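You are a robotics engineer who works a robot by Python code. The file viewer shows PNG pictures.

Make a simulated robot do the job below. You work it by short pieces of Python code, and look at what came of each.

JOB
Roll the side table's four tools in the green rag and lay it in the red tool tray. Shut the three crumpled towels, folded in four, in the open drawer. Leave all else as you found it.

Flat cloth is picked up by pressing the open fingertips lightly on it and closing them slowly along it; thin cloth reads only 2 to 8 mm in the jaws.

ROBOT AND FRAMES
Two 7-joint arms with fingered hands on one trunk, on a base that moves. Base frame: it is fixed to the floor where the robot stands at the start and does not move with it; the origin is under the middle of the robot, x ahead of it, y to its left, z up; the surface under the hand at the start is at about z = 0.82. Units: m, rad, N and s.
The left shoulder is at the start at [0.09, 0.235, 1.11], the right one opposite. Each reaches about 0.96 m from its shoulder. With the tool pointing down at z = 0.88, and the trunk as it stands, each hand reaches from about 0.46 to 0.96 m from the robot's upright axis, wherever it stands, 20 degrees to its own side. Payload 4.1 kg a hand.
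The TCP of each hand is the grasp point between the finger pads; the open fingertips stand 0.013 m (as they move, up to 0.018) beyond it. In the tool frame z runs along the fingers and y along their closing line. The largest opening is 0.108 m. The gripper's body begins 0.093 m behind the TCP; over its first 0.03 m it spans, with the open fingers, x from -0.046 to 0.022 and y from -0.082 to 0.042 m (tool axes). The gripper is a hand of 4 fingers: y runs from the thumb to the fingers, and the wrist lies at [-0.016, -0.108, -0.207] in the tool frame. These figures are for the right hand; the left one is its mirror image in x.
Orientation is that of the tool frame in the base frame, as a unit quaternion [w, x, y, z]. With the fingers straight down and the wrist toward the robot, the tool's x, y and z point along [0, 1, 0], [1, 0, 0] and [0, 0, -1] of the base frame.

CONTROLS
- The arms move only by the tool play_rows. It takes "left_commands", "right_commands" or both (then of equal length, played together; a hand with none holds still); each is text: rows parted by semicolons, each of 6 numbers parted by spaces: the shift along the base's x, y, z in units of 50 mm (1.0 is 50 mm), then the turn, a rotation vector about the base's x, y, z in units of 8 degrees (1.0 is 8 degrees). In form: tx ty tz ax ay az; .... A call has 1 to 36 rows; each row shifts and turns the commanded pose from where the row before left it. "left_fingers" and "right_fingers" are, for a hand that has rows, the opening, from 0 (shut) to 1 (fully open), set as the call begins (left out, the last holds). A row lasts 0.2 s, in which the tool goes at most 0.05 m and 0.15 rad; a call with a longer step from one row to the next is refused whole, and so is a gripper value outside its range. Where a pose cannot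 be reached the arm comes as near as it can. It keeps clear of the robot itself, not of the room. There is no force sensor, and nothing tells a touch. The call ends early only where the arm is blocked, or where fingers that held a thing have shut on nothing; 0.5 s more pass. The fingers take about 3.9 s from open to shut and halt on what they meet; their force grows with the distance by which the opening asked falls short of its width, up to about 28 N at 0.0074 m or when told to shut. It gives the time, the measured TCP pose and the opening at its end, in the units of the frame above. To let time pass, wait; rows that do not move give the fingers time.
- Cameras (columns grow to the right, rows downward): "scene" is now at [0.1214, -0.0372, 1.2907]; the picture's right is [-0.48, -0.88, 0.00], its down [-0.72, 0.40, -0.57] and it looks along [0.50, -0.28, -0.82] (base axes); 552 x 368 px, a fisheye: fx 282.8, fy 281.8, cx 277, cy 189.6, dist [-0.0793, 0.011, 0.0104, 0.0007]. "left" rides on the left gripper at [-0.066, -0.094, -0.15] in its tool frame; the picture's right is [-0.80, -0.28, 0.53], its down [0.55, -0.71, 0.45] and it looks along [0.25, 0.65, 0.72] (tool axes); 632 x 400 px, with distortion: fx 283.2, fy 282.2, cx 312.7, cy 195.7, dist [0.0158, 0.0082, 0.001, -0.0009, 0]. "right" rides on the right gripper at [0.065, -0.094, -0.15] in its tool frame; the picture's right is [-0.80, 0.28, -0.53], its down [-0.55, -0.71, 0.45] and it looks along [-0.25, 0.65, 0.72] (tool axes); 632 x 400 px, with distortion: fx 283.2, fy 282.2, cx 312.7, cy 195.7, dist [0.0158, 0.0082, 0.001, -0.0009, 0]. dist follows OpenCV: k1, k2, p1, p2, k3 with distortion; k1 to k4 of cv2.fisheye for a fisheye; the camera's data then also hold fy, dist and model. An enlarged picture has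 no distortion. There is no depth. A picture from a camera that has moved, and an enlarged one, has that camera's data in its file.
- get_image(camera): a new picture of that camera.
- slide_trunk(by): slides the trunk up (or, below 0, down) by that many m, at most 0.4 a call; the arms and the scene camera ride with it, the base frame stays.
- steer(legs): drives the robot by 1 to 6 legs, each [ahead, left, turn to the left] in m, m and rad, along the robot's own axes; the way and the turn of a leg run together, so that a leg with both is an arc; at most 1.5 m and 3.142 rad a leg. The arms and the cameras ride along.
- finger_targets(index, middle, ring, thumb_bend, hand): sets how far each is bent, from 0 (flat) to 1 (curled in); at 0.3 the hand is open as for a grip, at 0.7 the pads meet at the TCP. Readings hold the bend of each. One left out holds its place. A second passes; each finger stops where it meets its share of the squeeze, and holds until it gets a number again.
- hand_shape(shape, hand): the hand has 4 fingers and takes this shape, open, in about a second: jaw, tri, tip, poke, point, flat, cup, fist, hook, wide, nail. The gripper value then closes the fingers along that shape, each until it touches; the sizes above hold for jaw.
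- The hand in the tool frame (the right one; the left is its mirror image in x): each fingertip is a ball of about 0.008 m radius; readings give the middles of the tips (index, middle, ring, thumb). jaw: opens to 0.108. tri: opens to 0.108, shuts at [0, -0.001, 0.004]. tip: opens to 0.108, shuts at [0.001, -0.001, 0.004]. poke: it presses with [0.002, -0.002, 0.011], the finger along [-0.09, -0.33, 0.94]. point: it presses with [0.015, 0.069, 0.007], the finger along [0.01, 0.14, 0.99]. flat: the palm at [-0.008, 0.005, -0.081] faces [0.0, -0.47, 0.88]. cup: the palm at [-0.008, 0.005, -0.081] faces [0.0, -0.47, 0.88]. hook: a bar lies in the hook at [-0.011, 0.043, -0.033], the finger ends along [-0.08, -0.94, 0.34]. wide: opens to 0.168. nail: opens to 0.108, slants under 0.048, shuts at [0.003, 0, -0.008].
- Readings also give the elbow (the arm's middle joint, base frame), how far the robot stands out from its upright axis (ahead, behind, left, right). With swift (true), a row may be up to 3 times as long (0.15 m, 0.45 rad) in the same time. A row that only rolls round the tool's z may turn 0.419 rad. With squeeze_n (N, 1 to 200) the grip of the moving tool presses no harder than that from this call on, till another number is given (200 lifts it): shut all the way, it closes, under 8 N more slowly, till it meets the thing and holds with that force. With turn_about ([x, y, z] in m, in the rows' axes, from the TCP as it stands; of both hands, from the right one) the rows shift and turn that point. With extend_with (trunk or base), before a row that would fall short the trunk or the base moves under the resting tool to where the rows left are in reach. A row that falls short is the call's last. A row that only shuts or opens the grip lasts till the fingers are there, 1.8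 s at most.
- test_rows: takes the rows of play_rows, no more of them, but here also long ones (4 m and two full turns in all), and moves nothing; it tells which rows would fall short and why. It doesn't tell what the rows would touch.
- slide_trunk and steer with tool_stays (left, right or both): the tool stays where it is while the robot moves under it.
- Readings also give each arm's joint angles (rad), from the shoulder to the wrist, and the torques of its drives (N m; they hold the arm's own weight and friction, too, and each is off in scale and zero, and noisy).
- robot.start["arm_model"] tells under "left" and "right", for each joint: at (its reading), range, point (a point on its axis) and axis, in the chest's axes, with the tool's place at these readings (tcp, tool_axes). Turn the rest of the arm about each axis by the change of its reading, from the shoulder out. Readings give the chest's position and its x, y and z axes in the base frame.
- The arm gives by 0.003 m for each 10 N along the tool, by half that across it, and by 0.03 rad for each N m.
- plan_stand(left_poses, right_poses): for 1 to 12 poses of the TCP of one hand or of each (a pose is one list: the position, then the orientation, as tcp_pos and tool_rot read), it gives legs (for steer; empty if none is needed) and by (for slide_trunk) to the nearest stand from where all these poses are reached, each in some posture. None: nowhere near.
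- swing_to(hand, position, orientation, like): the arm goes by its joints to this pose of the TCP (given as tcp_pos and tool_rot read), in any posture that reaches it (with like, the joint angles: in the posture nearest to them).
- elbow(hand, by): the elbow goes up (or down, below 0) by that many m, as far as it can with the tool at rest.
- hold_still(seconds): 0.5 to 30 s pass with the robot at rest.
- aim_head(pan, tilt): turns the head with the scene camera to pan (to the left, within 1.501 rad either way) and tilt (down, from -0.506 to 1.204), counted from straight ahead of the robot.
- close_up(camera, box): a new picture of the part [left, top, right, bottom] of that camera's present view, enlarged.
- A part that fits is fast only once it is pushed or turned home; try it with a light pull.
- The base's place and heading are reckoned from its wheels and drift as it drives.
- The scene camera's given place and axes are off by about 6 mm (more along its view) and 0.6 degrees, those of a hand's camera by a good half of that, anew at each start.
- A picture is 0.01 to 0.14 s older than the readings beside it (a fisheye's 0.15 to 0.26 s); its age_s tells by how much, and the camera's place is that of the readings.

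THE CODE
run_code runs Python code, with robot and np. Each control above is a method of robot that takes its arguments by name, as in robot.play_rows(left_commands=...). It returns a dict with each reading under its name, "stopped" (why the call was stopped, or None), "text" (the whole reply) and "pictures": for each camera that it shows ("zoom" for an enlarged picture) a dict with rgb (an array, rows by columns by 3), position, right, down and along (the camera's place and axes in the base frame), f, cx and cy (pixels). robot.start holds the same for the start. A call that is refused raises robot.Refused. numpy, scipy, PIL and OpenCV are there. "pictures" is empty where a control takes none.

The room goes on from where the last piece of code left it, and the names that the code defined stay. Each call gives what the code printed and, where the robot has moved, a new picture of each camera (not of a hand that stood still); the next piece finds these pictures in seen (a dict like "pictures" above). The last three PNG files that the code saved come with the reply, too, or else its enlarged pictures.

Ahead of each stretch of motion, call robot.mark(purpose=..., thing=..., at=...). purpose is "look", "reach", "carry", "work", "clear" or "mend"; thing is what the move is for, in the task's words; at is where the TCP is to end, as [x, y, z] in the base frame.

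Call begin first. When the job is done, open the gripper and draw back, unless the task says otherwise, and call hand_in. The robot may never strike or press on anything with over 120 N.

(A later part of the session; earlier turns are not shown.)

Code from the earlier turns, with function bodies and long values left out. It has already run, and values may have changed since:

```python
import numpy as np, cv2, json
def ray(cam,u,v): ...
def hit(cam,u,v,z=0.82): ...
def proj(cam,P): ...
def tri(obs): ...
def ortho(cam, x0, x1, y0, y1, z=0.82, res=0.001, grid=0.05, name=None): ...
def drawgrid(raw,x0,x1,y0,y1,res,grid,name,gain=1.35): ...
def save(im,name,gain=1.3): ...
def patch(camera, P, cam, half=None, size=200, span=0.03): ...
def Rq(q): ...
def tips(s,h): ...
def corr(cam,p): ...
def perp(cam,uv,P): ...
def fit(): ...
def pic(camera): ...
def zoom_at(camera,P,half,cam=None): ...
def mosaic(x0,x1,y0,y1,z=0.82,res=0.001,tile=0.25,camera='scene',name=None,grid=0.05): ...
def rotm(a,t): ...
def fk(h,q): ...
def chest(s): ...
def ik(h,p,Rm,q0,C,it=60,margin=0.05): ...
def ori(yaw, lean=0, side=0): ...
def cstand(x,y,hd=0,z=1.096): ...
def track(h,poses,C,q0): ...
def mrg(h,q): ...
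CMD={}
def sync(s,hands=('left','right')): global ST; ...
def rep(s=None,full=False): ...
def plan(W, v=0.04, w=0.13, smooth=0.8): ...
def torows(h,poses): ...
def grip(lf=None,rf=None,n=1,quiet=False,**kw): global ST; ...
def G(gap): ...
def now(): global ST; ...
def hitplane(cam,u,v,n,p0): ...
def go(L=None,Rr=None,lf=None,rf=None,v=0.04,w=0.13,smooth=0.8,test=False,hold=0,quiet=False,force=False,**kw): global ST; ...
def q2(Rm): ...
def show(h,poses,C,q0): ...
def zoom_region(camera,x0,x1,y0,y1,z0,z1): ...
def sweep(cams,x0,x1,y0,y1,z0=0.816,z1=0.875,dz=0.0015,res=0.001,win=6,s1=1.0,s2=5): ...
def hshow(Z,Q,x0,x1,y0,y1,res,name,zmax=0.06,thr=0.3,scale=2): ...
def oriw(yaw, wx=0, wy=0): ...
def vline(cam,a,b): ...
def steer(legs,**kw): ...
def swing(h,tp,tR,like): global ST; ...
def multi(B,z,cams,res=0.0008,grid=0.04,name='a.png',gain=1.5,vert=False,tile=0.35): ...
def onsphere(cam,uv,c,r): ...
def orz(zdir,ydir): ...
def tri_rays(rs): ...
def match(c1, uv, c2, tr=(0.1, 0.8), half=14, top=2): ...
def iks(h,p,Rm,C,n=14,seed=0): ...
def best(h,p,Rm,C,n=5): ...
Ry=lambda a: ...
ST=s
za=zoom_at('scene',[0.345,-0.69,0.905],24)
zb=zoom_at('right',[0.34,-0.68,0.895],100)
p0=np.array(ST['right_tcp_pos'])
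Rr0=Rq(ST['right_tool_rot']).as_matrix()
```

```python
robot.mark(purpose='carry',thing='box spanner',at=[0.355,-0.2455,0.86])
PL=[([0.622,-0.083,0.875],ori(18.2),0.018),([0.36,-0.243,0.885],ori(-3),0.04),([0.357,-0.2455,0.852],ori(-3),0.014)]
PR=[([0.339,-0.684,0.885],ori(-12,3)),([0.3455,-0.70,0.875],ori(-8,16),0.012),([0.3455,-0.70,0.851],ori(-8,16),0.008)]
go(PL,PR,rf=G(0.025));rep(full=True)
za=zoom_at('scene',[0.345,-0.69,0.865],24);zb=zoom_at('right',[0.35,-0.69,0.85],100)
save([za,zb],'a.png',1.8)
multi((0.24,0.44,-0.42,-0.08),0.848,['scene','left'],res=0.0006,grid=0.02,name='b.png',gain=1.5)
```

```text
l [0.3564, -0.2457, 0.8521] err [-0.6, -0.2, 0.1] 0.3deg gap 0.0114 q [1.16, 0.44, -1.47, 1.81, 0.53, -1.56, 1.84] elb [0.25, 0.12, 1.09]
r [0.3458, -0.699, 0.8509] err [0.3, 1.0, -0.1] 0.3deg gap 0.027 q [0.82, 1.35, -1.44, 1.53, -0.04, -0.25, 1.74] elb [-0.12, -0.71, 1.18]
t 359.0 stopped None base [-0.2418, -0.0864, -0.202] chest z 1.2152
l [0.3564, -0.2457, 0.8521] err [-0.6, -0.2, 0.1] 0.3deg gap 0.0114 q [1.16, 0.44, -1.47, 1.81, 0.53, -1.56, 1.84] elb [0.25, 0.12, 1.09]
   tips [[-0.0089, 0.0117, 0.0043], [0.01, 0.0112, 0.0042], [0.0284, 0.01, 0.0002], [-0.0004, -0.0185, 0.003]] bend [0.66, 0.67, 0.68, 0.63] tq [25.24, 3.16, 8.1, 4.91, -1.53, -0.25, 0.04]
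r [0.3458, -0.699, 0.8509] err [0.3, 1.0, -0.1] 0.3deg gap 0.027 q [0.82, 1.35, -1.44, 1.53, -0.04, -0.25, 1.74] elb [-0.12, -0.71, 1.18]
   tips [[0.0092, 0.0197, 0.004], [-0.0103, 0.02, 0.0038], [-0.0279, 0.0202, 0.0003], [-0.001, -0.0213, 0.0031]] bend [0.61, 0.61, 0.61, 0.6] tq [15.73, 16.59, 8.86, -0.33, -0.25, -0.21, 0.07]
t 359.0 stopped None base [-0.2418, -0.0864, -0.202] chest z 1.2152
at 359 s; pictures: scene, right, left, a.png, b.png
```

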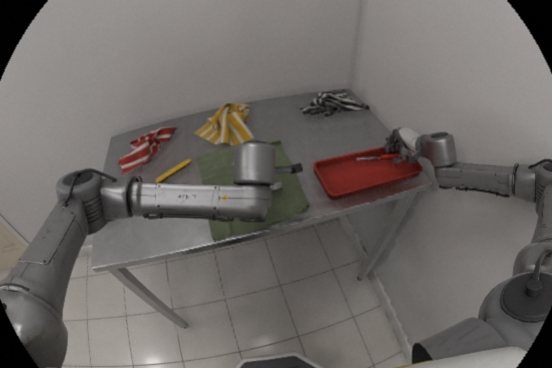

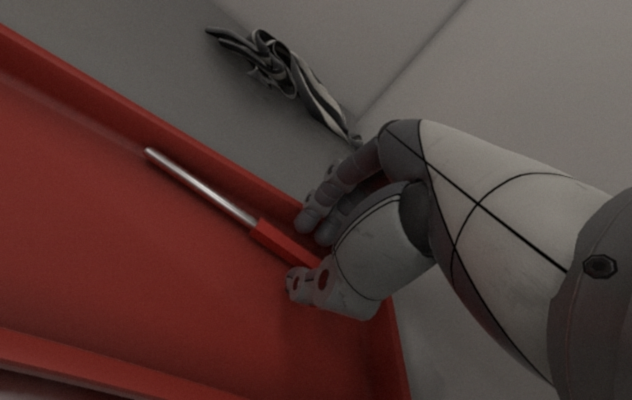

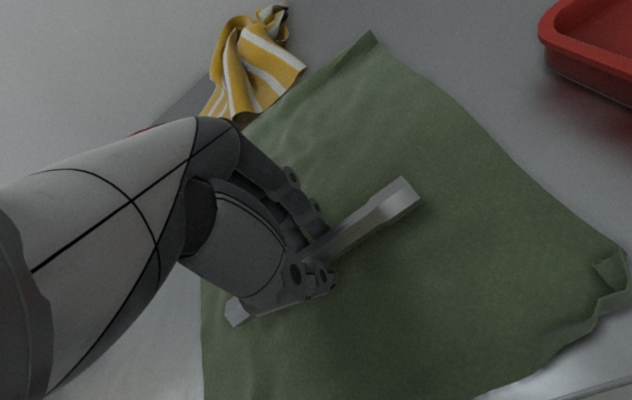

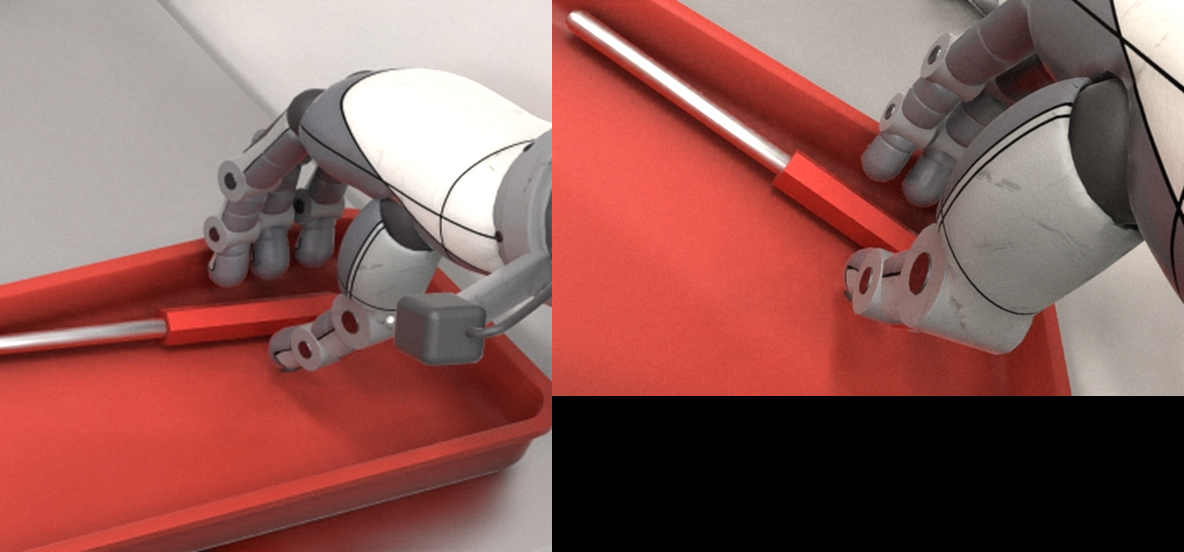

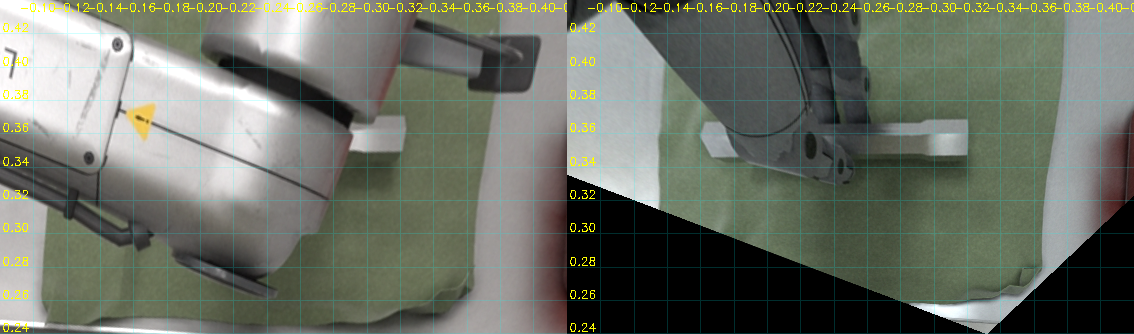

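```python
multi((0.22,0.45,-0.82,-0.38),0.853,['scene'],res=0.0006,grid=0.02,name='b.png')
print('handle start',tri([(za,166,327),(zb,780-552,170)]),'top corner',tri([(za,163,311),(zb,796-552,153)]),'idx tip',tri([(za,228,270),(zb,880-552,163)]),tips(ST,'right'))
```

```text
handle start (array([ 0.36135466, -0.66379683,  0.83641764]), [0.002, 0.002]) top corner (array([ 0.36931617, -0.66710841,  0.83837926]), [0.0013, 0.0013]) idx tip (array([ 0.36997041, -0.6943627 ,  0.85153596]), [0.0014, 0.0014]) [[ 0.36693558 -0.69269132  0.85238924]
 [ 0.36443803 -0.71203109  0.85272881]
 [ 0.36122217 -0.72933978  0.85620983]
 [ 0.32620039 -0.69726894  0.84211601]]
at 359 s; pictures: b.png
```

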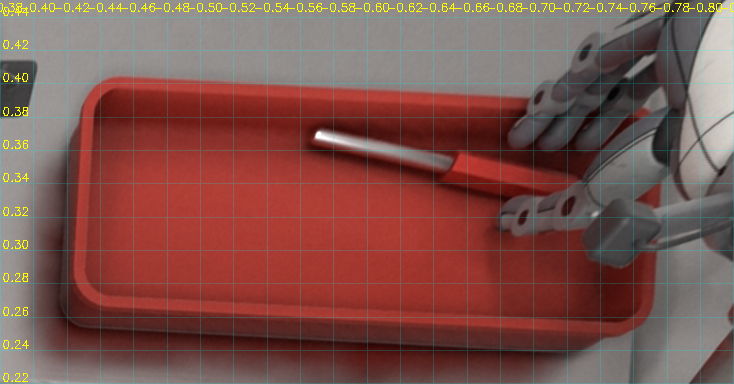

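```python
robot.mark(purpose='reach',thing='screwdriver',at=[0.339,-0.70,0.839])
PL=[([0.356,-0.248,0.843],ori(-5),0.006),([0.356,-0.249,0.837],ori(-5.5),0.004)]
PR=[([0.344,-0.699,0.842],ori(-8,15),0.005),([0.338,-0.699,0.839],ori(-10,8),0.004)]
go(PL,PR);rep(full=True)
grip(G(0.028),0,squeeze_n=10)
za=zoom_at('scene',[0.345,-0.69,0.865],24);zb=zoom_at('right',[0.35,-0.69,0.85],100)
save([za,zb],'a.png',1.8)
```

```text
l [0.3558, -0.2488, 0.8376] err [-0.2, 0.2, 0.6] 0.3deg gap 0.0114 q [1.16, 0.44, -1.5, 1.79, 0.52, -1.5, 1.82] elb [0.25, 0.12, 1.09]
r [0.3378, -0.6986, 0.839] err [-0.2, 0.4, 0.0] 0.5deg gap 0.0239 q [1.05, 1.35, -1.74, 1.55, 0.21, -0.26, 1.66] elb [-0.09, -0.7, 1.21]
t 360.9 stopped None base [-0.2418, -0.0864, -0.202] chest z 1.2159
l [0.3558, -0.2488, 0.8376] err [-0.2, 0.2, 0.6] 0.3deg gap 0.0114 q [1.16, 0.44, -1.5, 1.79, 0.52, -1.5, 1.82] elb [0.25, 0.12, 1.09]
   tips [[-0.0089, 0.0117, 0.0043], [0.0104, 0.0108, 0.0041], [0.0266, 0.0107, 0.0004], [-0.0004, -0.0185, 0.003]] bend [0.66, 0.67, 0.69, 0.63] tq [24.16, 3.96, 8.03, 5.06, -1.51, -0.1, 0.03]
r [0.3378, -0.6986, 0.839] err [-0.2, 0.4, 0.0] 0.5deg gap 0.0239 q [1.05, 1.35, -1.74, 1.55, 0.21, -0.26, 1.66] elb [-0.09, -0.7, 1.21]
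   tips [[0.0077, 0.016, 0.0025], [-0.0101, 0.0178, 0.003], [-0.0282, 0.0176, 0.0003], [0.0016, -0.0134, 0.0008]] bend [0.65, 0.63, 0.63, 0.62] tq [16.98, 13.38, 7.86, -0.87, -0.3, -0.15, 0.09]
t 360.9 stopped None base [-0.2418, -0.0864, -0.202] chest z 1.2159
l [0.3557, -0.2487, 0.8378] err [-0.3, 0.3, 0.8] 0.4deg gap 0.0281 q [1.16, 0.44, -1.5, 1.79, 0.52, -1.5, 1.82] elb [0.25, 0.12, 1.09]
   tips [[-0.0091, 0.0225, 0.0041], [0.0102, 0.022, 0.0038], [0.0265, 0.0219, -0.0004], [0.0005, -0.0224, 0.0032]] bend [0.6, 0.59, 0.6, 0.6] tq [24.39, 3.83, 7.62, 4.88, -1.35, -0.18, 0.02]
r [0.3384, -0.6983, 0.8398] err [0.4, 0.7, 0.8] 0.5deg gap 0.0141 q [1.05, 1.35, -1.74, 1.55, 0.21, -0.26, 1.66] elb [-0.09, -0.7, 1.21]
   tips [[0.0075, 0.0141, 0.0042], [-0.0091, 0.0136, 0.0043], [-0.0278, 0.0119, -0.0001], [0.0003, -0.0121, 0.0029]] bend [0.65, 0.66, 0.67, 0.65] tq [15.01, 12.97, 6.76, -1.26, -0.22, -0.06, 0.06]
t 363.3 stopped None base [-0.2418, -0.0864, -0.202] chest z 1.2159
at 363 s; pictures: scene, right, left, a.png
```

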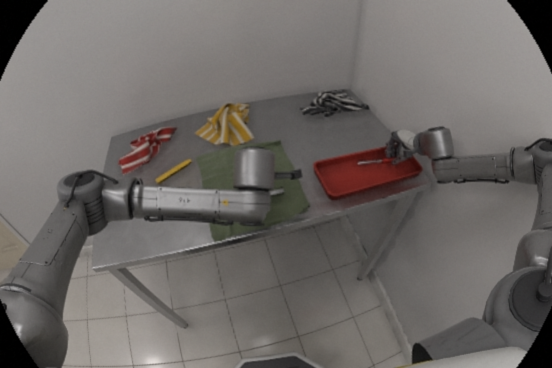

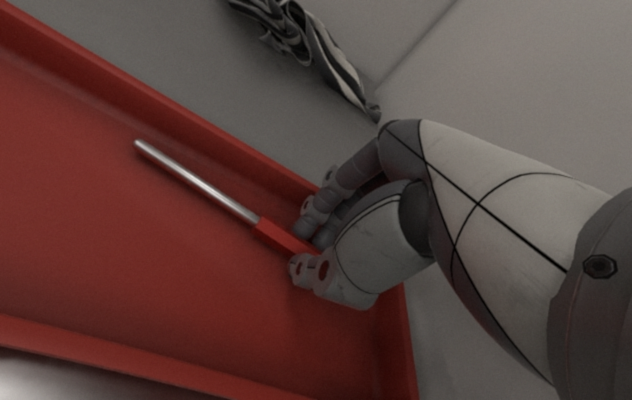

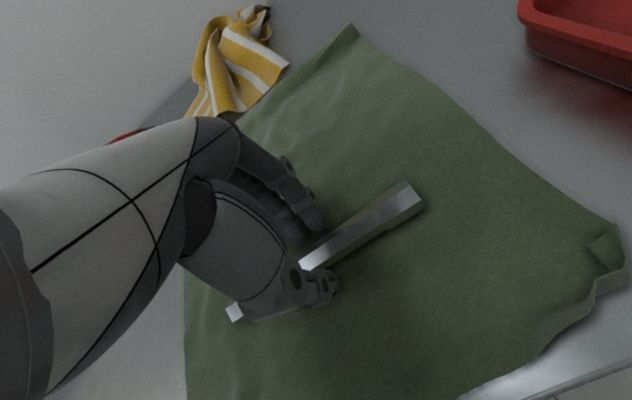

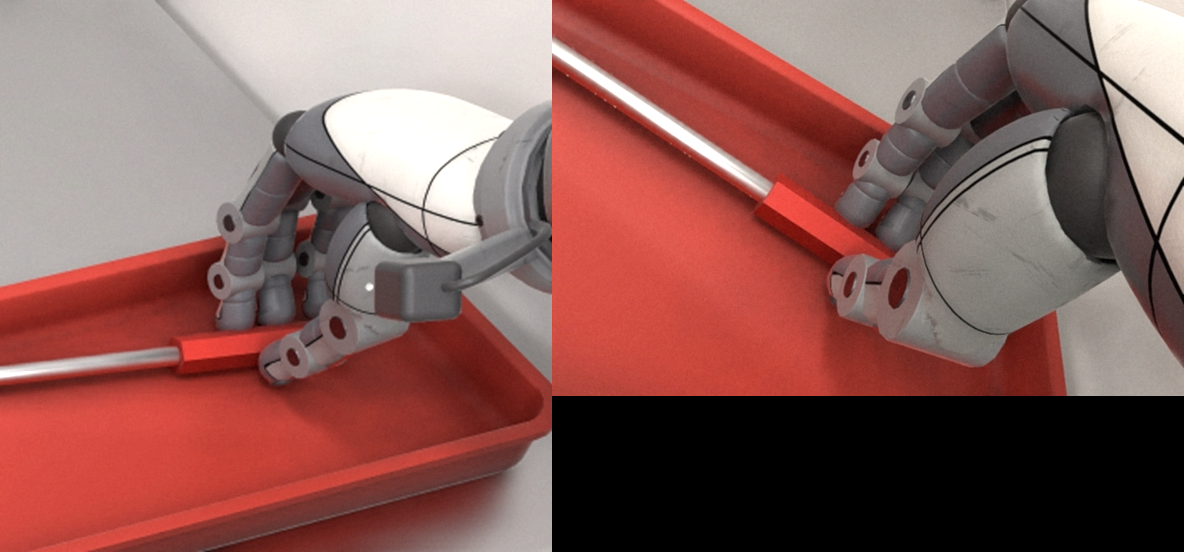

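```python
robot.mark(purpose='carry',thing='screwdriver',at=[0.3925,-0.2855,0.855])
PL=[([0.356,-0.249,0.875],ori(-5.5),0.02),([0.45,-0.13,0.895],ori(9),0.04),([0.5485,-0.0375,0.88],ori(21),0.04),([0.5485,-0.0375,0.858],ori(21),0.015)]
PR=[([0.335,-0.698,0.89],ori(-10,8),0.02),([0.36,-0.53,0.905],ori(-6,5),0.04),([0.393,-0.31,0.89],ori(-1,3),0.04),([0.394,-0.287,0.858],ori(-1,3),0.015)]
C=chest(ST);show('right',PR,C,ST['right_joint angles'])
go(PL,PR,lf=G(0.032))
multi((0.28,0.46,-0.40,-0.10),0.83,['scene','right'],res=0.0005,grid=0.02,name='b.png',gain=1.5)
multi((0.49,0.62,-0.14,0.06),0.8275,['scene','left'],res=0.0005,grid=0.02,name='a.png')
```

```text
r [ 0.34 -0.7   0.89] err 0.000 [ 1.24  1.41 -1.89  1.64  0.36 -0.28  1.58] elb [-0.09 -0.7   1.26]
r [ 0.36 -0.53  0.9 ] err 0.000 [ 1.36  1.26 -1.89  1.91  0.46 -0.62  1.59] elb [-0.03 -0.68  1.26]
r [ 0.39 -0.31  0.89] err 0.000 [ 1.4   0.84 -1.79  1.92  0.54 -0.95  1.69] elb [ 0.09 -0.58  1.22]
r [ 0.39 -0.29  0.86] err 0.000 [ 1.34  0.77 -1.78  1.86  0.49 -0.98  1.72] elb [ 0.1  -0.56  1.19]
STOPPED stopped in row 17 (right hand): the held thing left the tool; the commanded pose is now the measured one time_s: 367.0
left_tcp_pos: [0.5486, -0.0372, 0.8583]
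left_tool_rot: [0.0, 0.568, 0.823, 0.001]
left_finger_gap: 0.0315
left_shape: jaw
left_bend: [0.58, 0.58, 0.58, 0.59]
left_fingertips: [[-0.0089, 0.0237, 0.0033], [0.0102, 0.024, 0.0042], [0.027, 0.0243, 0.0005], [0.0021, -0.0239, 0.0033]]
left_j
l [0.5486, -0.0372, 0.8583] err [0.1, 0.3, 0.3] 0.3deg gap 0.0315 q [1.13, 0.72, -1.36, 1.51, 0.66, -1.38, 1.75] elb [0.25, 0.22, 1.12]
r [0.3941, -0.2855, 0.8588] err [0.1, 1.5, 0.8] 0.2deg gap 0.0 q [1.44, 0.76, -1.91, 1.88, 0.47, -0.92, 1.83] elb [0.11, -0.56, 1.22]
t 367.0 stopped stopped in row 17 (right hand): the held thing left the tool; the commanded pose is now the measured one base [-0.2418, -0.0864, -0.202] chest z 1.2161
Traceback (most recent call last):
  File "code142", line 5, in <module>
    go(PL,PR,lf=G(0.032))
    ~~^^^^^^^^^^^^^^^^^^^
  File "code33", line 28, in go
    print('STOPPED',s['stopped'],s['text'][:300]);rep();sync(s,list(W));raise RuntimeError('stopped or short')
                                                                        ^^^^^^^^^^^^^^^^^^^^^^^^^^^^^^^^^^^^^^
RuntimeError: stopped or short
at 367 s; pictures: scene, right, left
```

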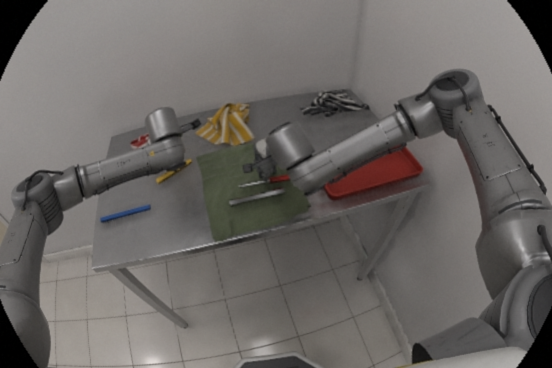

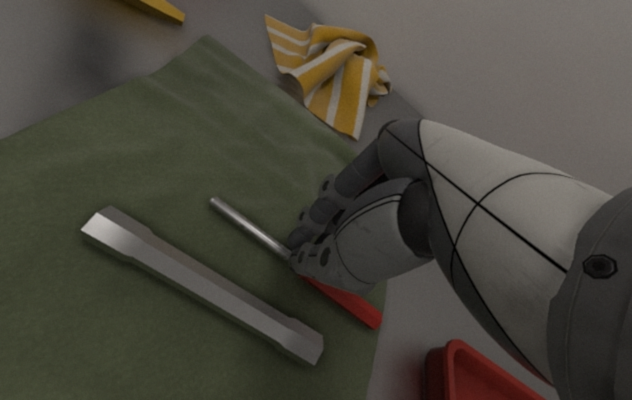

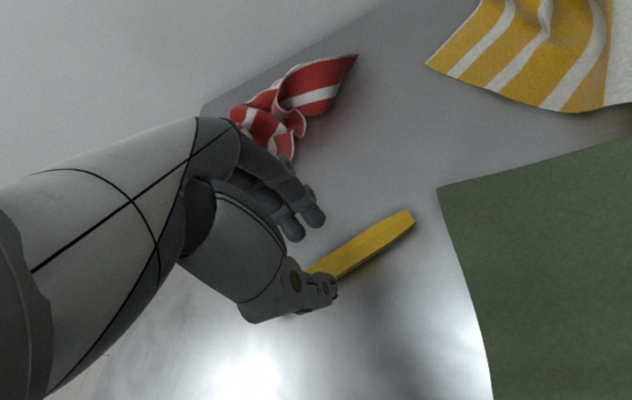

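```python
multi((0.28,0.48,-0.42,-0.10),0.829,['scene','right'],res=0.0005,grid=0.02,name='b.png',gain=1.5)
multi((0.49,0.62,-0.14,0.06),0.8275,['scene','left'],res=0.0005,grid=0.02,name='a.png')
```

```text
at 367 s; pictures: b.png, a.png
```

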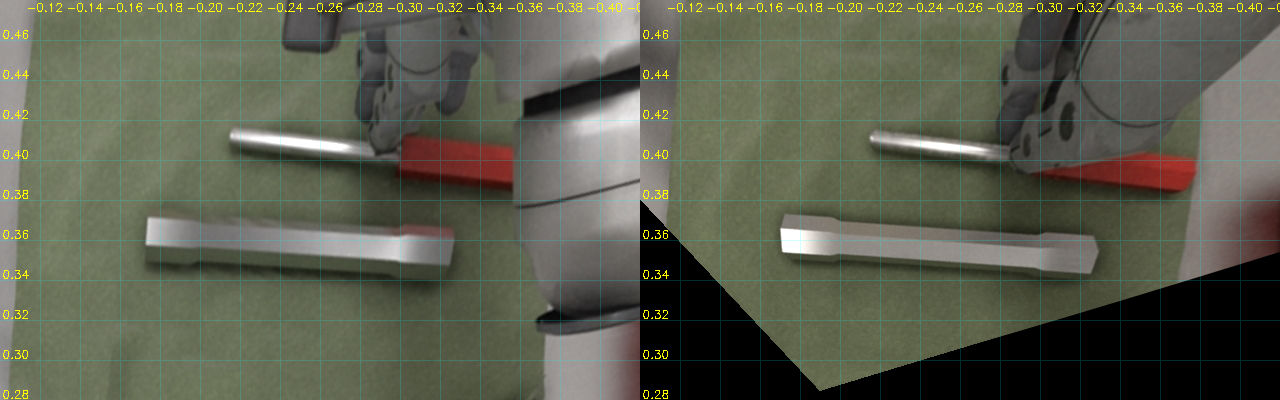

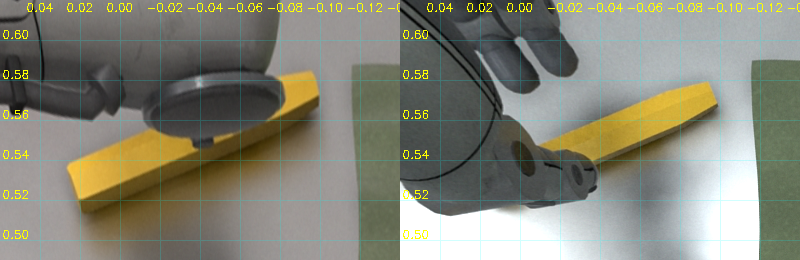

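```python
robot.mark(purpose='mend',thing='screwdriver',at=[0.3995,-0.315,0.8365])
PL=[([0.5485,-0.0375,0.85],ori(21),0.006),([0.5485,-0.0375,0.8337],ori(21),0.006)]
PR=[([0.3995,-0.315,0.857],ori(-6.5),0.005),([0.3995,-0.315,0.8365],ori(-6.5),0.007)]
go(PL,PR,rf=G(0.026));rep(full=True)
grip(0,0,squeeze_n=10)
save([zoom_at('left',CMD['left'][0],130),zoom_at('right',CMD['right'][0],130)],'z.png',1.6)
```

```text
l [0.5474, -0.0381, 0.8346] err [-1.1, -0.6, 0.9] 0.3deg gap 0.0315 q [1.1, 0.69, -1.37, 1.47, 0.62, -1.34, 1.76] elb [0.25, 0.22, 1.11]
r [0.3991, -0.3162, 0.8366] err [-0.4, -1.2, 0.1] 0.2deg gap 0.0239 q [1.42, 0.76, -1.92, 1.82, 0.54, -0.91, 1.84] elb [0.11, -0.56, 1.22]
t 370.4 stopped None base [-0.2418, -0.0864, -0.202] chest z 1.2181
l [0.5474, -0.0381, 0.8346] err [-1.1, -0.6, 0.9] 0.3deg gap 0.0315 q [1.1, 0.69, -1.37, 1.47, 0.62, -1.34, 1.76] elb [0.25, 0.22, 1.11]
   tips [[-0.0089, 0.0237, 0.0033], [0.0102, 0.024, 0.0042], [0.027, 0.0243, 0.0005], [0.0021, -0.0239, 0.0033]] bend [0.58, 0.58, 0.58, 0.59] tq [26.96, 7.08, 7.44, 3.24, -1.25, -0.09, -0.01]
r [0.3991, -0.3162, 0.8366] err [-0.4, -1.2, 0.1] 0.2deg gap 0.0239 q [1.42, 0.76, -1.92, 1.82, 0.54, -0.91, 1.84] elb [0.11, -0.56, 1.22]
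   tips [[0.0095, 0.0198, 0.0036], [-0.0098, 0.021, 0.0048], [-0.0277, 0.0208, 0.0003], [-0.0004, -0.0215, 0.0039]] bend [0.61, 0.6, 0.6, 0.61] tq [22.53, 7.59, 8.4, 0.43, -1.0, -0.27, 0.02]
t 370.4 stopped None base [-0.2418, -0.0864, -0.202] chest z 1.2181
l [0.5475, -0.038, 0.8348] err [-1.0, -0.5, 1.1] 0.3deg gap 0.0122 q [1.1, 0.69, -1.37, 1.46, 0.62, -1.34, 1.76] elb [0.25, 0.22, 1.11]
   tips [[-0.0082, 0.0155, 0.0045], [0.0083, 0.013, 0.0039], [0.0277, 0.011, -0.0005], [-0.0006, -0.0145, 0.0033]] bend [0.65, 0.66, 0.68, 0.66] tq [26.8, 6.69, 7.18, 3.49, -1.17, -0.18, 0.05]
r [0.3991, -0.3161, 0.837] err [-0.4, -1.1, 0.5] 0.2deg gap 0.0106 q [1.42, 0.76, -1.92, 1.82, 0.54, -0.91, 1.84] elb [0.11, -0.56, 1.22]
   tips [[0.0096, 0.0122, 0.004], [-0.0101, 0.0114, 0.0038], [-0.0278, 0.0089, 0.0006], [-0.0004, -0.0136, 0.0027]] bend [0.66, 0.67, 0.69, 0.66] tq [21.74, 7.5, 7.95, 0.0, -1.11, -0.17, 0.09]
t 372.1 stopped None base [-0.2418, -0.0864, -0.202] chest z 1.2181
at 372 s; pictures: scene, right, left, z.png
```

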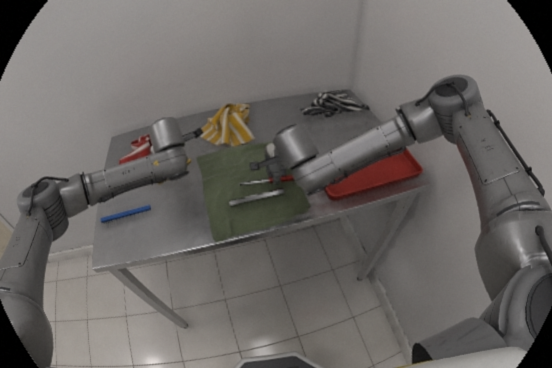

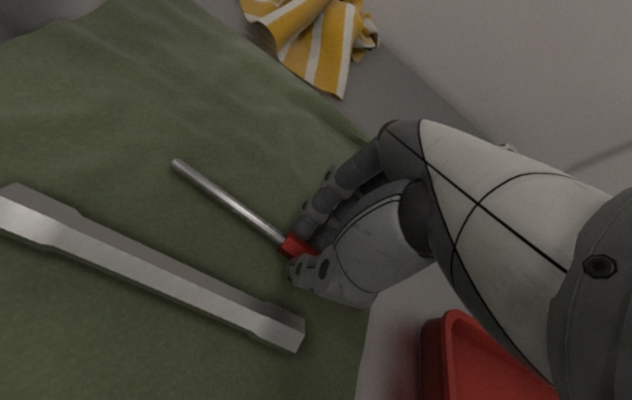

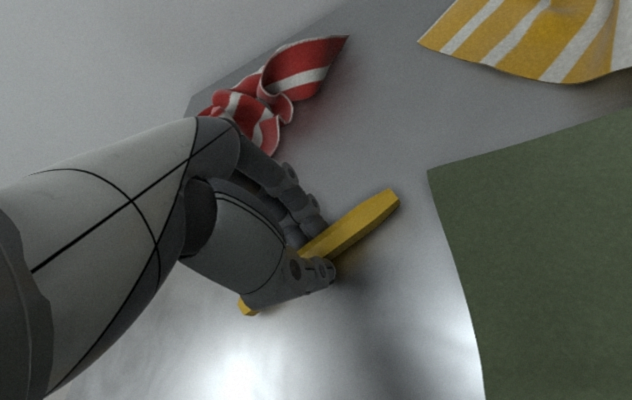

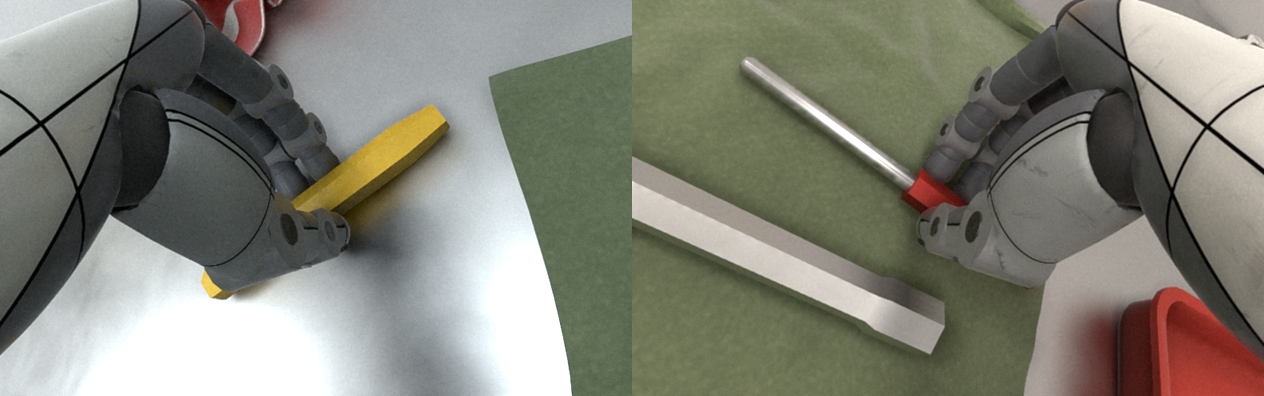

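```python
multi((0.33,0.46,-0.40,-0.16),0.831,['scene','right'],res=0.0005,grid=0.02,name='b.png',gain=1.5)
multi((0.49,0.62,-0.14,0.06),0.829,['left'],res=0.0005,grid=0.02,name='a.png')
```

```text
at 372 s; pictures: b.png, a.png
```

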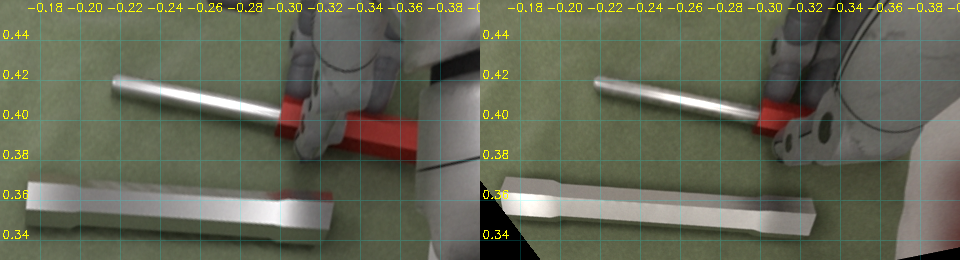

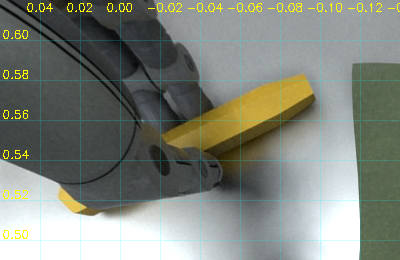

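```python
robot.mark(purpose='carry',thing='screwdriver',at=[0.393,-0.269,0.837])
PL=[([0.5475,-0.038,0.85],ori(21),0.008),([0.52,-0.05,0.868],ori(15),0.01),([0.51,-0.056,0.872],ori(13),0.01)]
PR=[([0.398,-0.311,0.845],ori(-5),0.006),([0.3935,-0.272,0.845],ori(2),0.012),([0.3935,-0.2685,0.8372],ori(2.5),0.004)]
go(PL,PR,quiet=True)
grip(None,G(0.0225),quiet=True)
robot.mark(purpose='carry',thing='punch',at=[0.3765,-0.245,0.853])
PL=[([0.50,-0.065,0.875],ori(11),0.02),([0.44,-0.14,0.878],ori(0),0.03),([0.377,-0.244,0.868],ori(-8.5),0.025)]
PR=[([0.395,-0.2685,0.872],ori(2.5),0.014),([0.38,-0.42,0.93],ori(2.5),0.045),([0.35,-0.52,0.95],ori(2.5),0.04)]
go(PL,PR)
multi((0.33,0.44,-0.36,-0.14),0.831,['scene','left','right'],res=0.0005,grid=0.02,name='b.png',gain=1.5)
multi((0.33,0.44,-0.36,-0.14),0.863,['scene','left','right'],res=0.0005,grid=0.02,name='a.png',gain=1.5)
```

```text
l [0.3761, -0.2456, 0.8688] err [-0.9, -1.6, 0.8] 0.3deg gap 0.0114 q [1.18, 0.47, -1.45, 1.8, 0.56, -1.48, 1.73] elb [0.26, 0.13, 1.11]
r [0.3497, -0.5211, 0.9496] err [-0.3, -1.1, -0.4] 0.1deg gap 0.0239 q [1.62, 1.3, -2.07, 1.97, 0.77, -0.51, 1.32] elb [-0.03, -0.67, 1.33]
t 380.2 stopped None base [-0.2418, -0.0864, -0.202] chest z 1.2163
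at 380 s; pictures: scene, right, left, b.png, a.png
```

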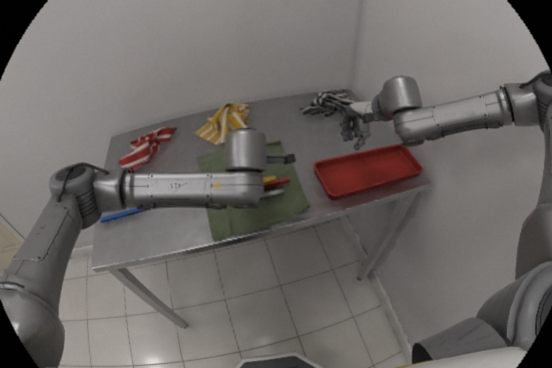

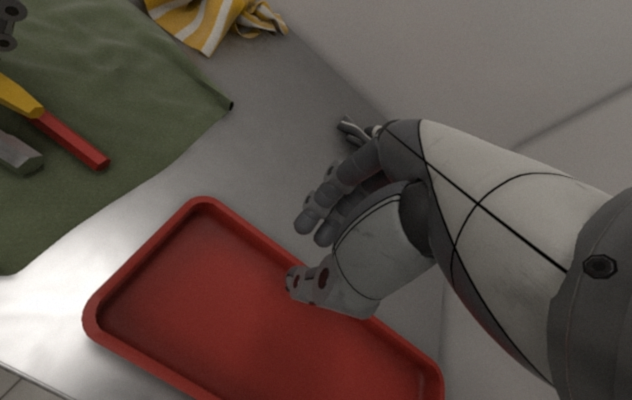

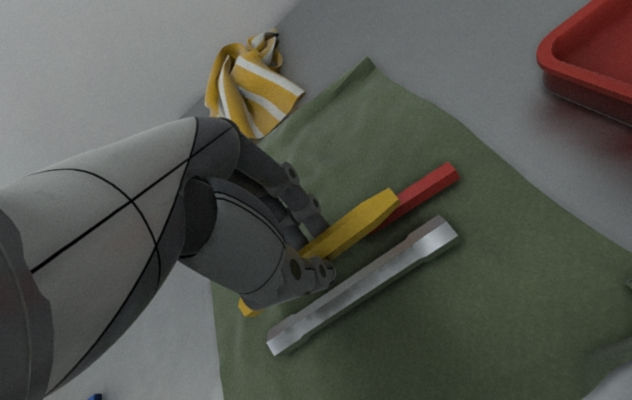

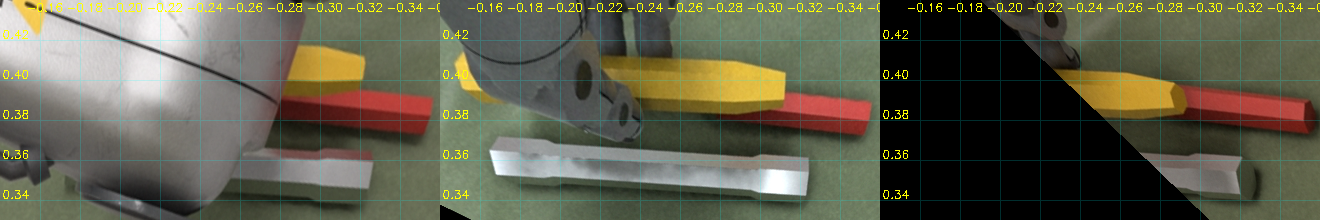

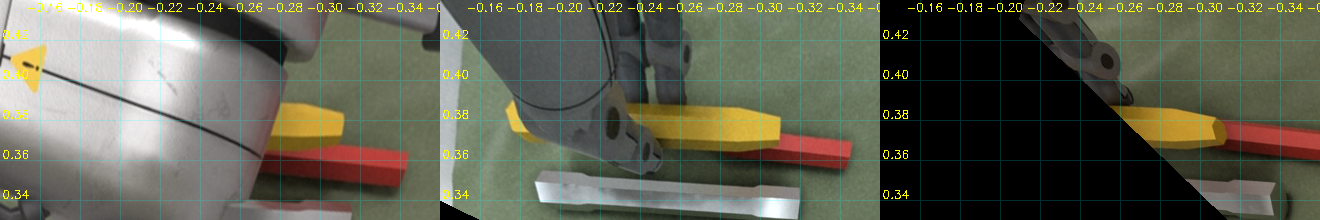

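```python
robot.mark(purpose='carry',thing='punch',at=[0.374,-0.246,0.854])
go([([0.3742,-0.245,0.8535],ori(-10.5),0.006)],quiet=True)
grip(G(0.024),None,quiet=True)
robot.mark(purpose='reach',thing='brush',at=[0.43,0.16,0.89])
PL=[([0.376,-0.243,0.885],ori(-10.5),0.02),([0.40,-0.04,0.92],ori(-6),0.045),([0.425,0.165,0.895],ori(-2),0.045)]
PR=[([0.352,-0.515,0.95],ori(2.5)),([0.37,-0.45,0.92],ori(-2),0.04),([0.379,-0.382,0.86],ori(-5),0.03)]
go(PL,PR,rf=0)
multi((0.33,0.44,-0.40,-0.14),0.831,['scene','right'],res=0.0005,grid=0.02,name='b.png',gain=1.5)
multi((0.38,0.48,0.03,0.26),0.835,['scene','left'],res=0.0005,grid=0.02,name='a.png',gain=1.5)
```

```text
l [0.4249, 0.1632, 0.8954] err [-0.1, -1.8, 0.4] 0.3deg gap 0.0255 q [0.88, 1.41, -1.32, 2.12, 0.58, -0.98, 1.48] elb [0.12, 0.44, 1.21]
r [0.3784, -0.3831, 0.8604] err [-0.6, -1.1, 0.4] 0.2deg gap 0.0 q [1.43, 0.95, -1.93, 1.91, 0.53, -0.83, 1.75] elb [0.07, -0.61, 1.24]
t 387.3 stopped None base [-0.2418, -0.0864, -0.202] chest z 1.2164
at 387 s; pictures: scene, right, left, b.png, a.png
```

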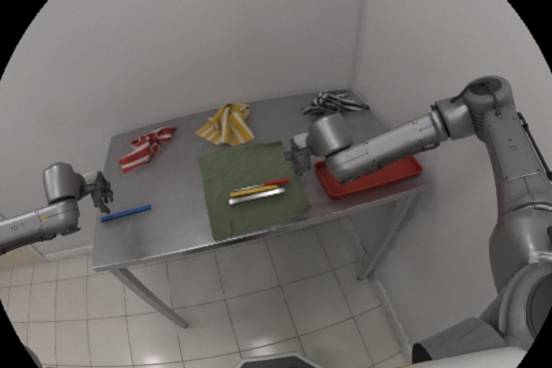

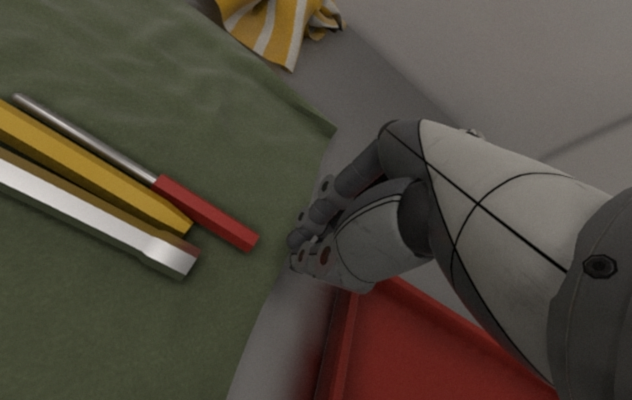

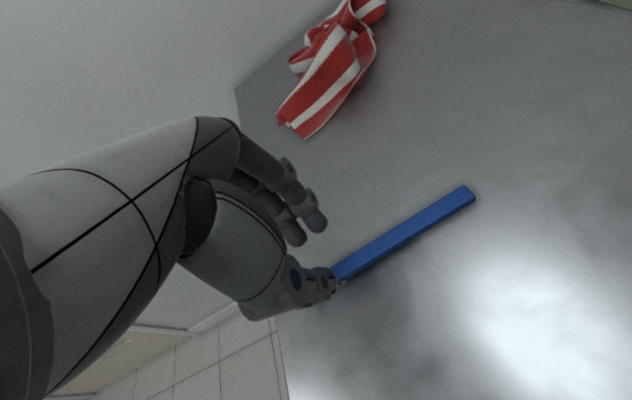

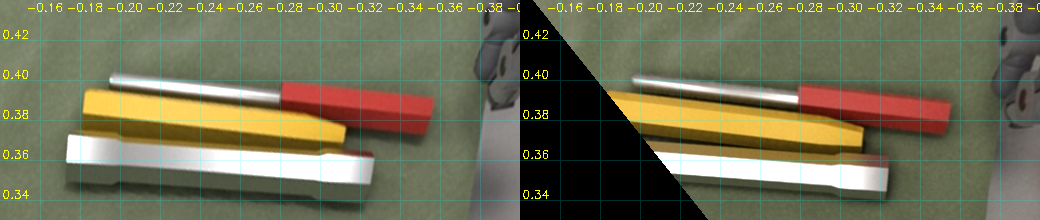

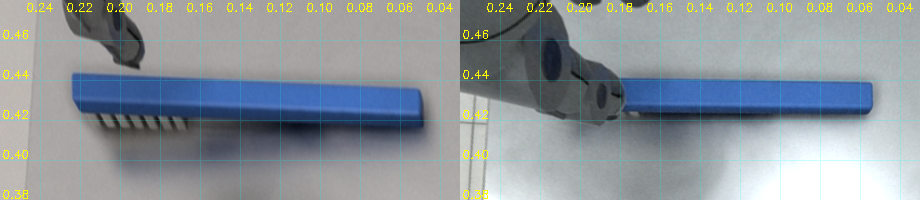

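```python
print(ST['right_fingertips'])
robot.mark(purpose='mend',thing='screwdriver',at=[0.381,-0.346,0.838])
PL=[([0.432,0.175,0.862],ori(-1.5),0.015),([0.432,0.175,0.846],ori(-1.5),0.008),([0.432,0.175,0.840],ori(-1.5),0.006)]
PR=[([0.379,-0.376,0.8385],ori(-5),0.01),([0.3805,-0.36,0.838],ori(-5),0.006),([0.382,-0.345,0.838],ori(-5),0.006)]
go(PL,PR,lf=G(0.03),quiet=True)
robot.mark(purpose='reach',thing='brush',at=[0.432,0.175,0.84])
go([(CMD['left'][0],CMD['left'][1])]*2,[([0.381,-0.36,0.845],ori(-5),0.008),([0.36,-0.45,0.93],ori(-3),0.02)],lf=0,squeeze_n=8);rep(full=True)
multi((0.33,0.44,-0.40,-0.14),0.831,['scene','right'],res=0.0005,grid=0.02,name='b.png',gain=1.5)
multi((0.38,0.48,0.03,0.26),0.835,['scene','left'],res=0.0005,grid=0.02,name='a.png',gain=1.5)
```

```text
[[0.0084, 0.0058, 0.0039], [-0.0102, 0.0035, 0.004], [-0.0277, 0.0039, -0.0003], [0.0004, -0.0058, 0.0036]]
l [0.4317, 0.1729, 0.8402] err [-0.3, -2.1, 0.2] 0.2deg gap 0.0106 q [0.81, 1.35, -1.36, 2.0, 0.45, -0.9, 1.54] elb [0.12, 0.44, 1.18]
r [0.3603, -0.4515, 0.9296] err [0.3, -1.5, -0.4] 0.3deg gap 0.0 q [1.54, 1.17, -1.97, 2.01, 0.64, -0.72, 1.58] elb [0.01, -0.65, 1.3]
t 392.4 stopped None base [-0.2418, -0.0864, -0.202] chest z 1.2173
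l [0.4317, 0.1729, 0.8402] err [-0.3, -2.1, 0.2] 0.2deg gap 0.0106 q [0.81, 1.35, -1.36, 2.0, 0.45, -0.9, 1.54] elb [0.12, 0.44, 1.18]
   tips [[-0.0078, 0.0118, 0.0034], [0.0089, 0.0097, 0.0051], [0.027, 0.0065, -0.0001], [0.0, -0.0149, 0.0032]] bend [0.67, 0.68, 0.7, 0.64] tq [18.39, 12.4, 7.63, 3.89, -1.08, 0.03, 0.05]
r [0.3603, -0.4515, 0.9296] err [0.3, -1.5, -0.4] 0.3deg gap 0.0 q [1.54, 1.17, -1.97, 2.01, 0.64, -0.72, 1.58] elb [0.01, -0.65, 1.3]
   tips [[0.0084, 0.0058, 0.0039], [-0.0102, 0.0035, 0.004], [-0.0277, 0.0039, -0.0003], [0.0004, -0.0058, 0.0036]] bend [0.7, 0.71, 0.71, 0.7] tq [20.1, 7.68, 8.15, -0.31, -0.96, -0.06, 0.02]
t 392.4 stopped None base [-0.2418, -0.0864, -0.202] chest z 1.2173
at 392 s; pictures: scene, right, left, b.png, a.png
```

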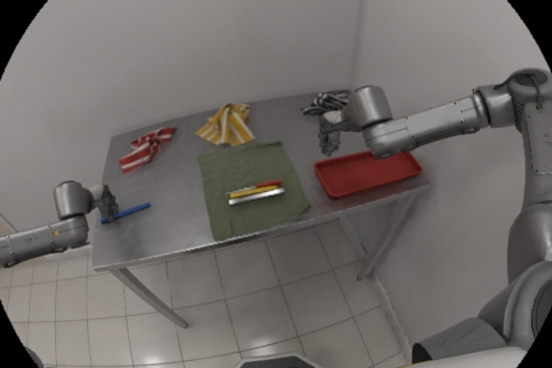

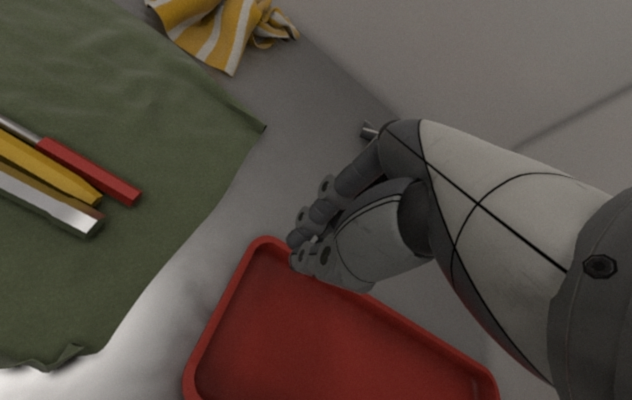

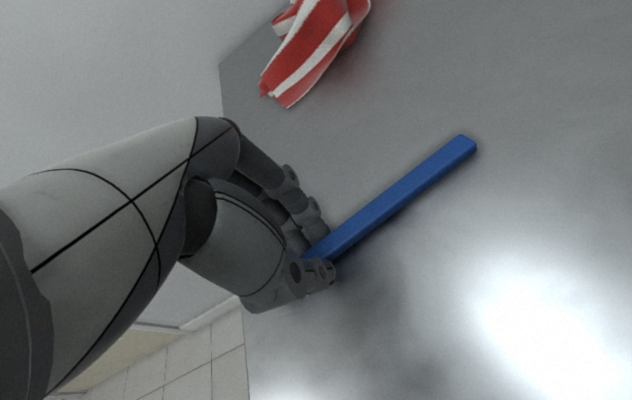

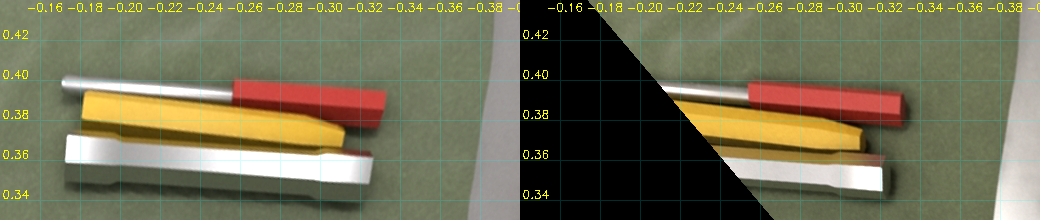

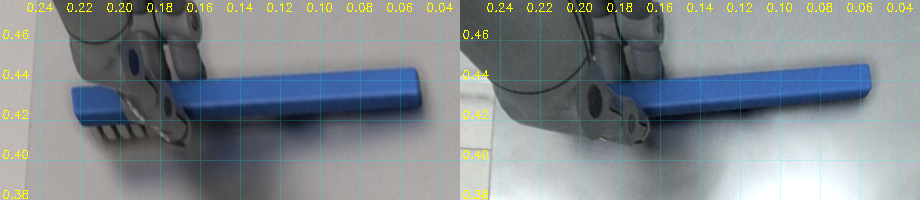

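```python
robot.mark(purpose='carry',thing='brush',at=[0.384,-0.213,0.859])
go([([0.43,0.17,0.875],ori(-2),0.016),([0.39,-0.15,0.895],ori(-8),0.04),([0.385,-0.21,0.878],ori(-10),0.02),([0.385,-0.211,0.868],ori(-10),0.008)])
multi((0.33,0.44,-0.36,-0.14),0.858,['scene','left','right'],res=0.0005,grid=0.02,name='a.png',gain=1.5)
save([zoom_at('left',CMD['left'][0]+[0,-0.03,0],130),zoom_at('right',CMD['left'][0]+[0,-0.05,0],60)],'z.png',1.6)
```

```text
l [0.3846, -0.2126, 0.8685] err [-0.4, -1.6, 0.5] 0.4deg gap 0.0091 q [1.14, 0.56, -1.43, 1.86, 0.53, -1.44, 1.68] elb [0.25, 0.16, 1.1]
r [0.3597, -0.4534, 0.9297] err [-0.3, -3.4, -0.3] 0.4deg gap 0.0 q [1.56, 1.17, -2.0, 2.01, 0.64, -0.71, 1.6] elb [0.01, -0.65, 1.3]
t 397.0 stopped None base [-0.2418, -0.0864, -0.202] chest z 1.217
at 397 s; pictures: scene, left, a.png, z.png
```

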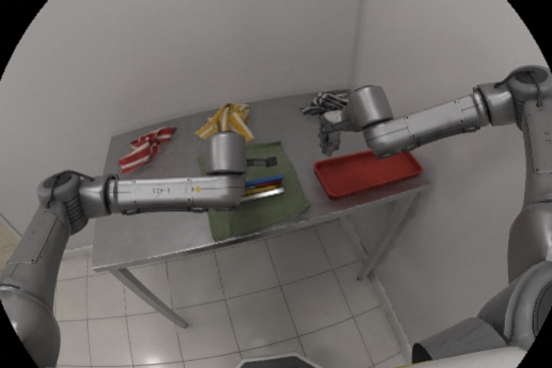

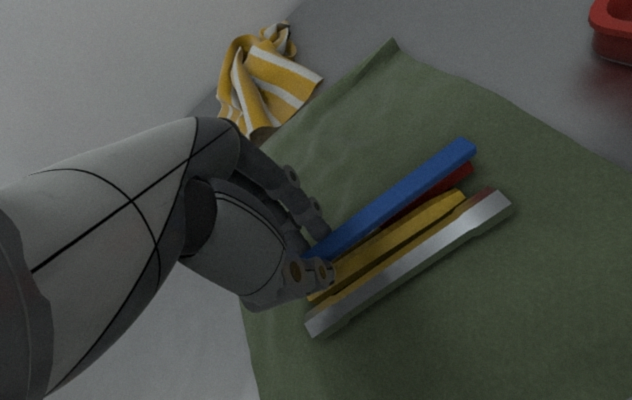

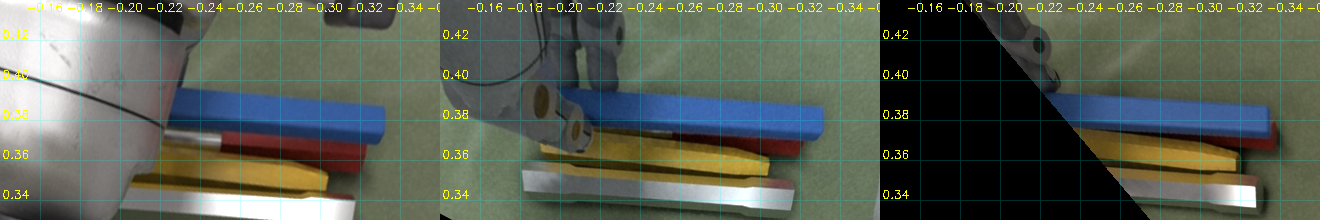

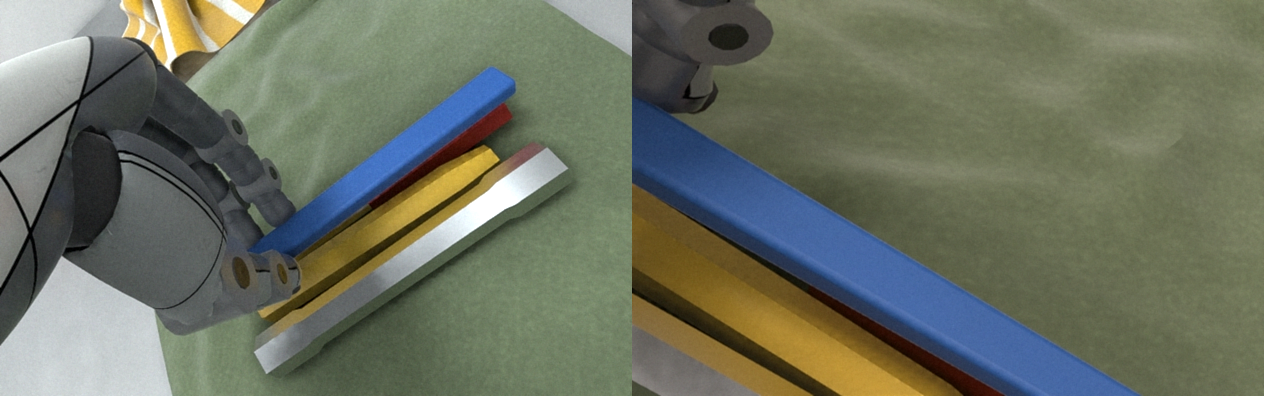

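```python
go([([0.381,-0.211,0.859],ori(-10),0.004)],quiet=True)
grip(G(0.024),None,quiet=True)
robot.mark(purpose='reach',thing='green rag',at=[0.275,-0.24,0.89])
PL=[([0.381,-0.208,0.885],ori(-10),0.014),([0.32,-0.14,0.905],ori(-6),0.03),([0.28,-0.125,0.895],ori(-4),0.025)]
PR=[([0.355,-0.448,0.93],ori(-3)),([0.315,-0.385,0.915],ori(-3),0.03),([0.285,-0.35,0.895],ori(-3),0.025)]
go(PL,PR,rf=G(0.024))
multi((0.23,0.44,-0.41,-0.08),0.822,['scene','left','right'],res=0.0006,grid=0.02,name='a.png',gain=1.5,vert=True)
save([zoom_at('left',[0.28,-0.16,0.825],110),zoom_at('right',[0.28,-0.33,0.825],110)],'z.png',1.6)
```

```text
l [0.28, -0.1254, 0.8958] err [0.0, -0.4, 0.8] 0.3deg gap 0.0243 q [1.06, 0.72, -1.45, 2.32, 0.48, -1.75, 1.91] elb [0.24, 0.23, 1.1]
r [0.2846, -0.3518, 0.8949] err [-0.4, -1.8, -0.1] 0.3deg gap 0.0251 q [1.46, 1.06, -1.96, 2.26, 0.42, -1.02, 1.87] elb [0.04, -0.63, 1.26]
t 402.8 stopped None base [-0.2418, -0.0864, -0.202] chest z 1.2153
at 403 s; pictures: scene, right, left, a.png, z.png
```

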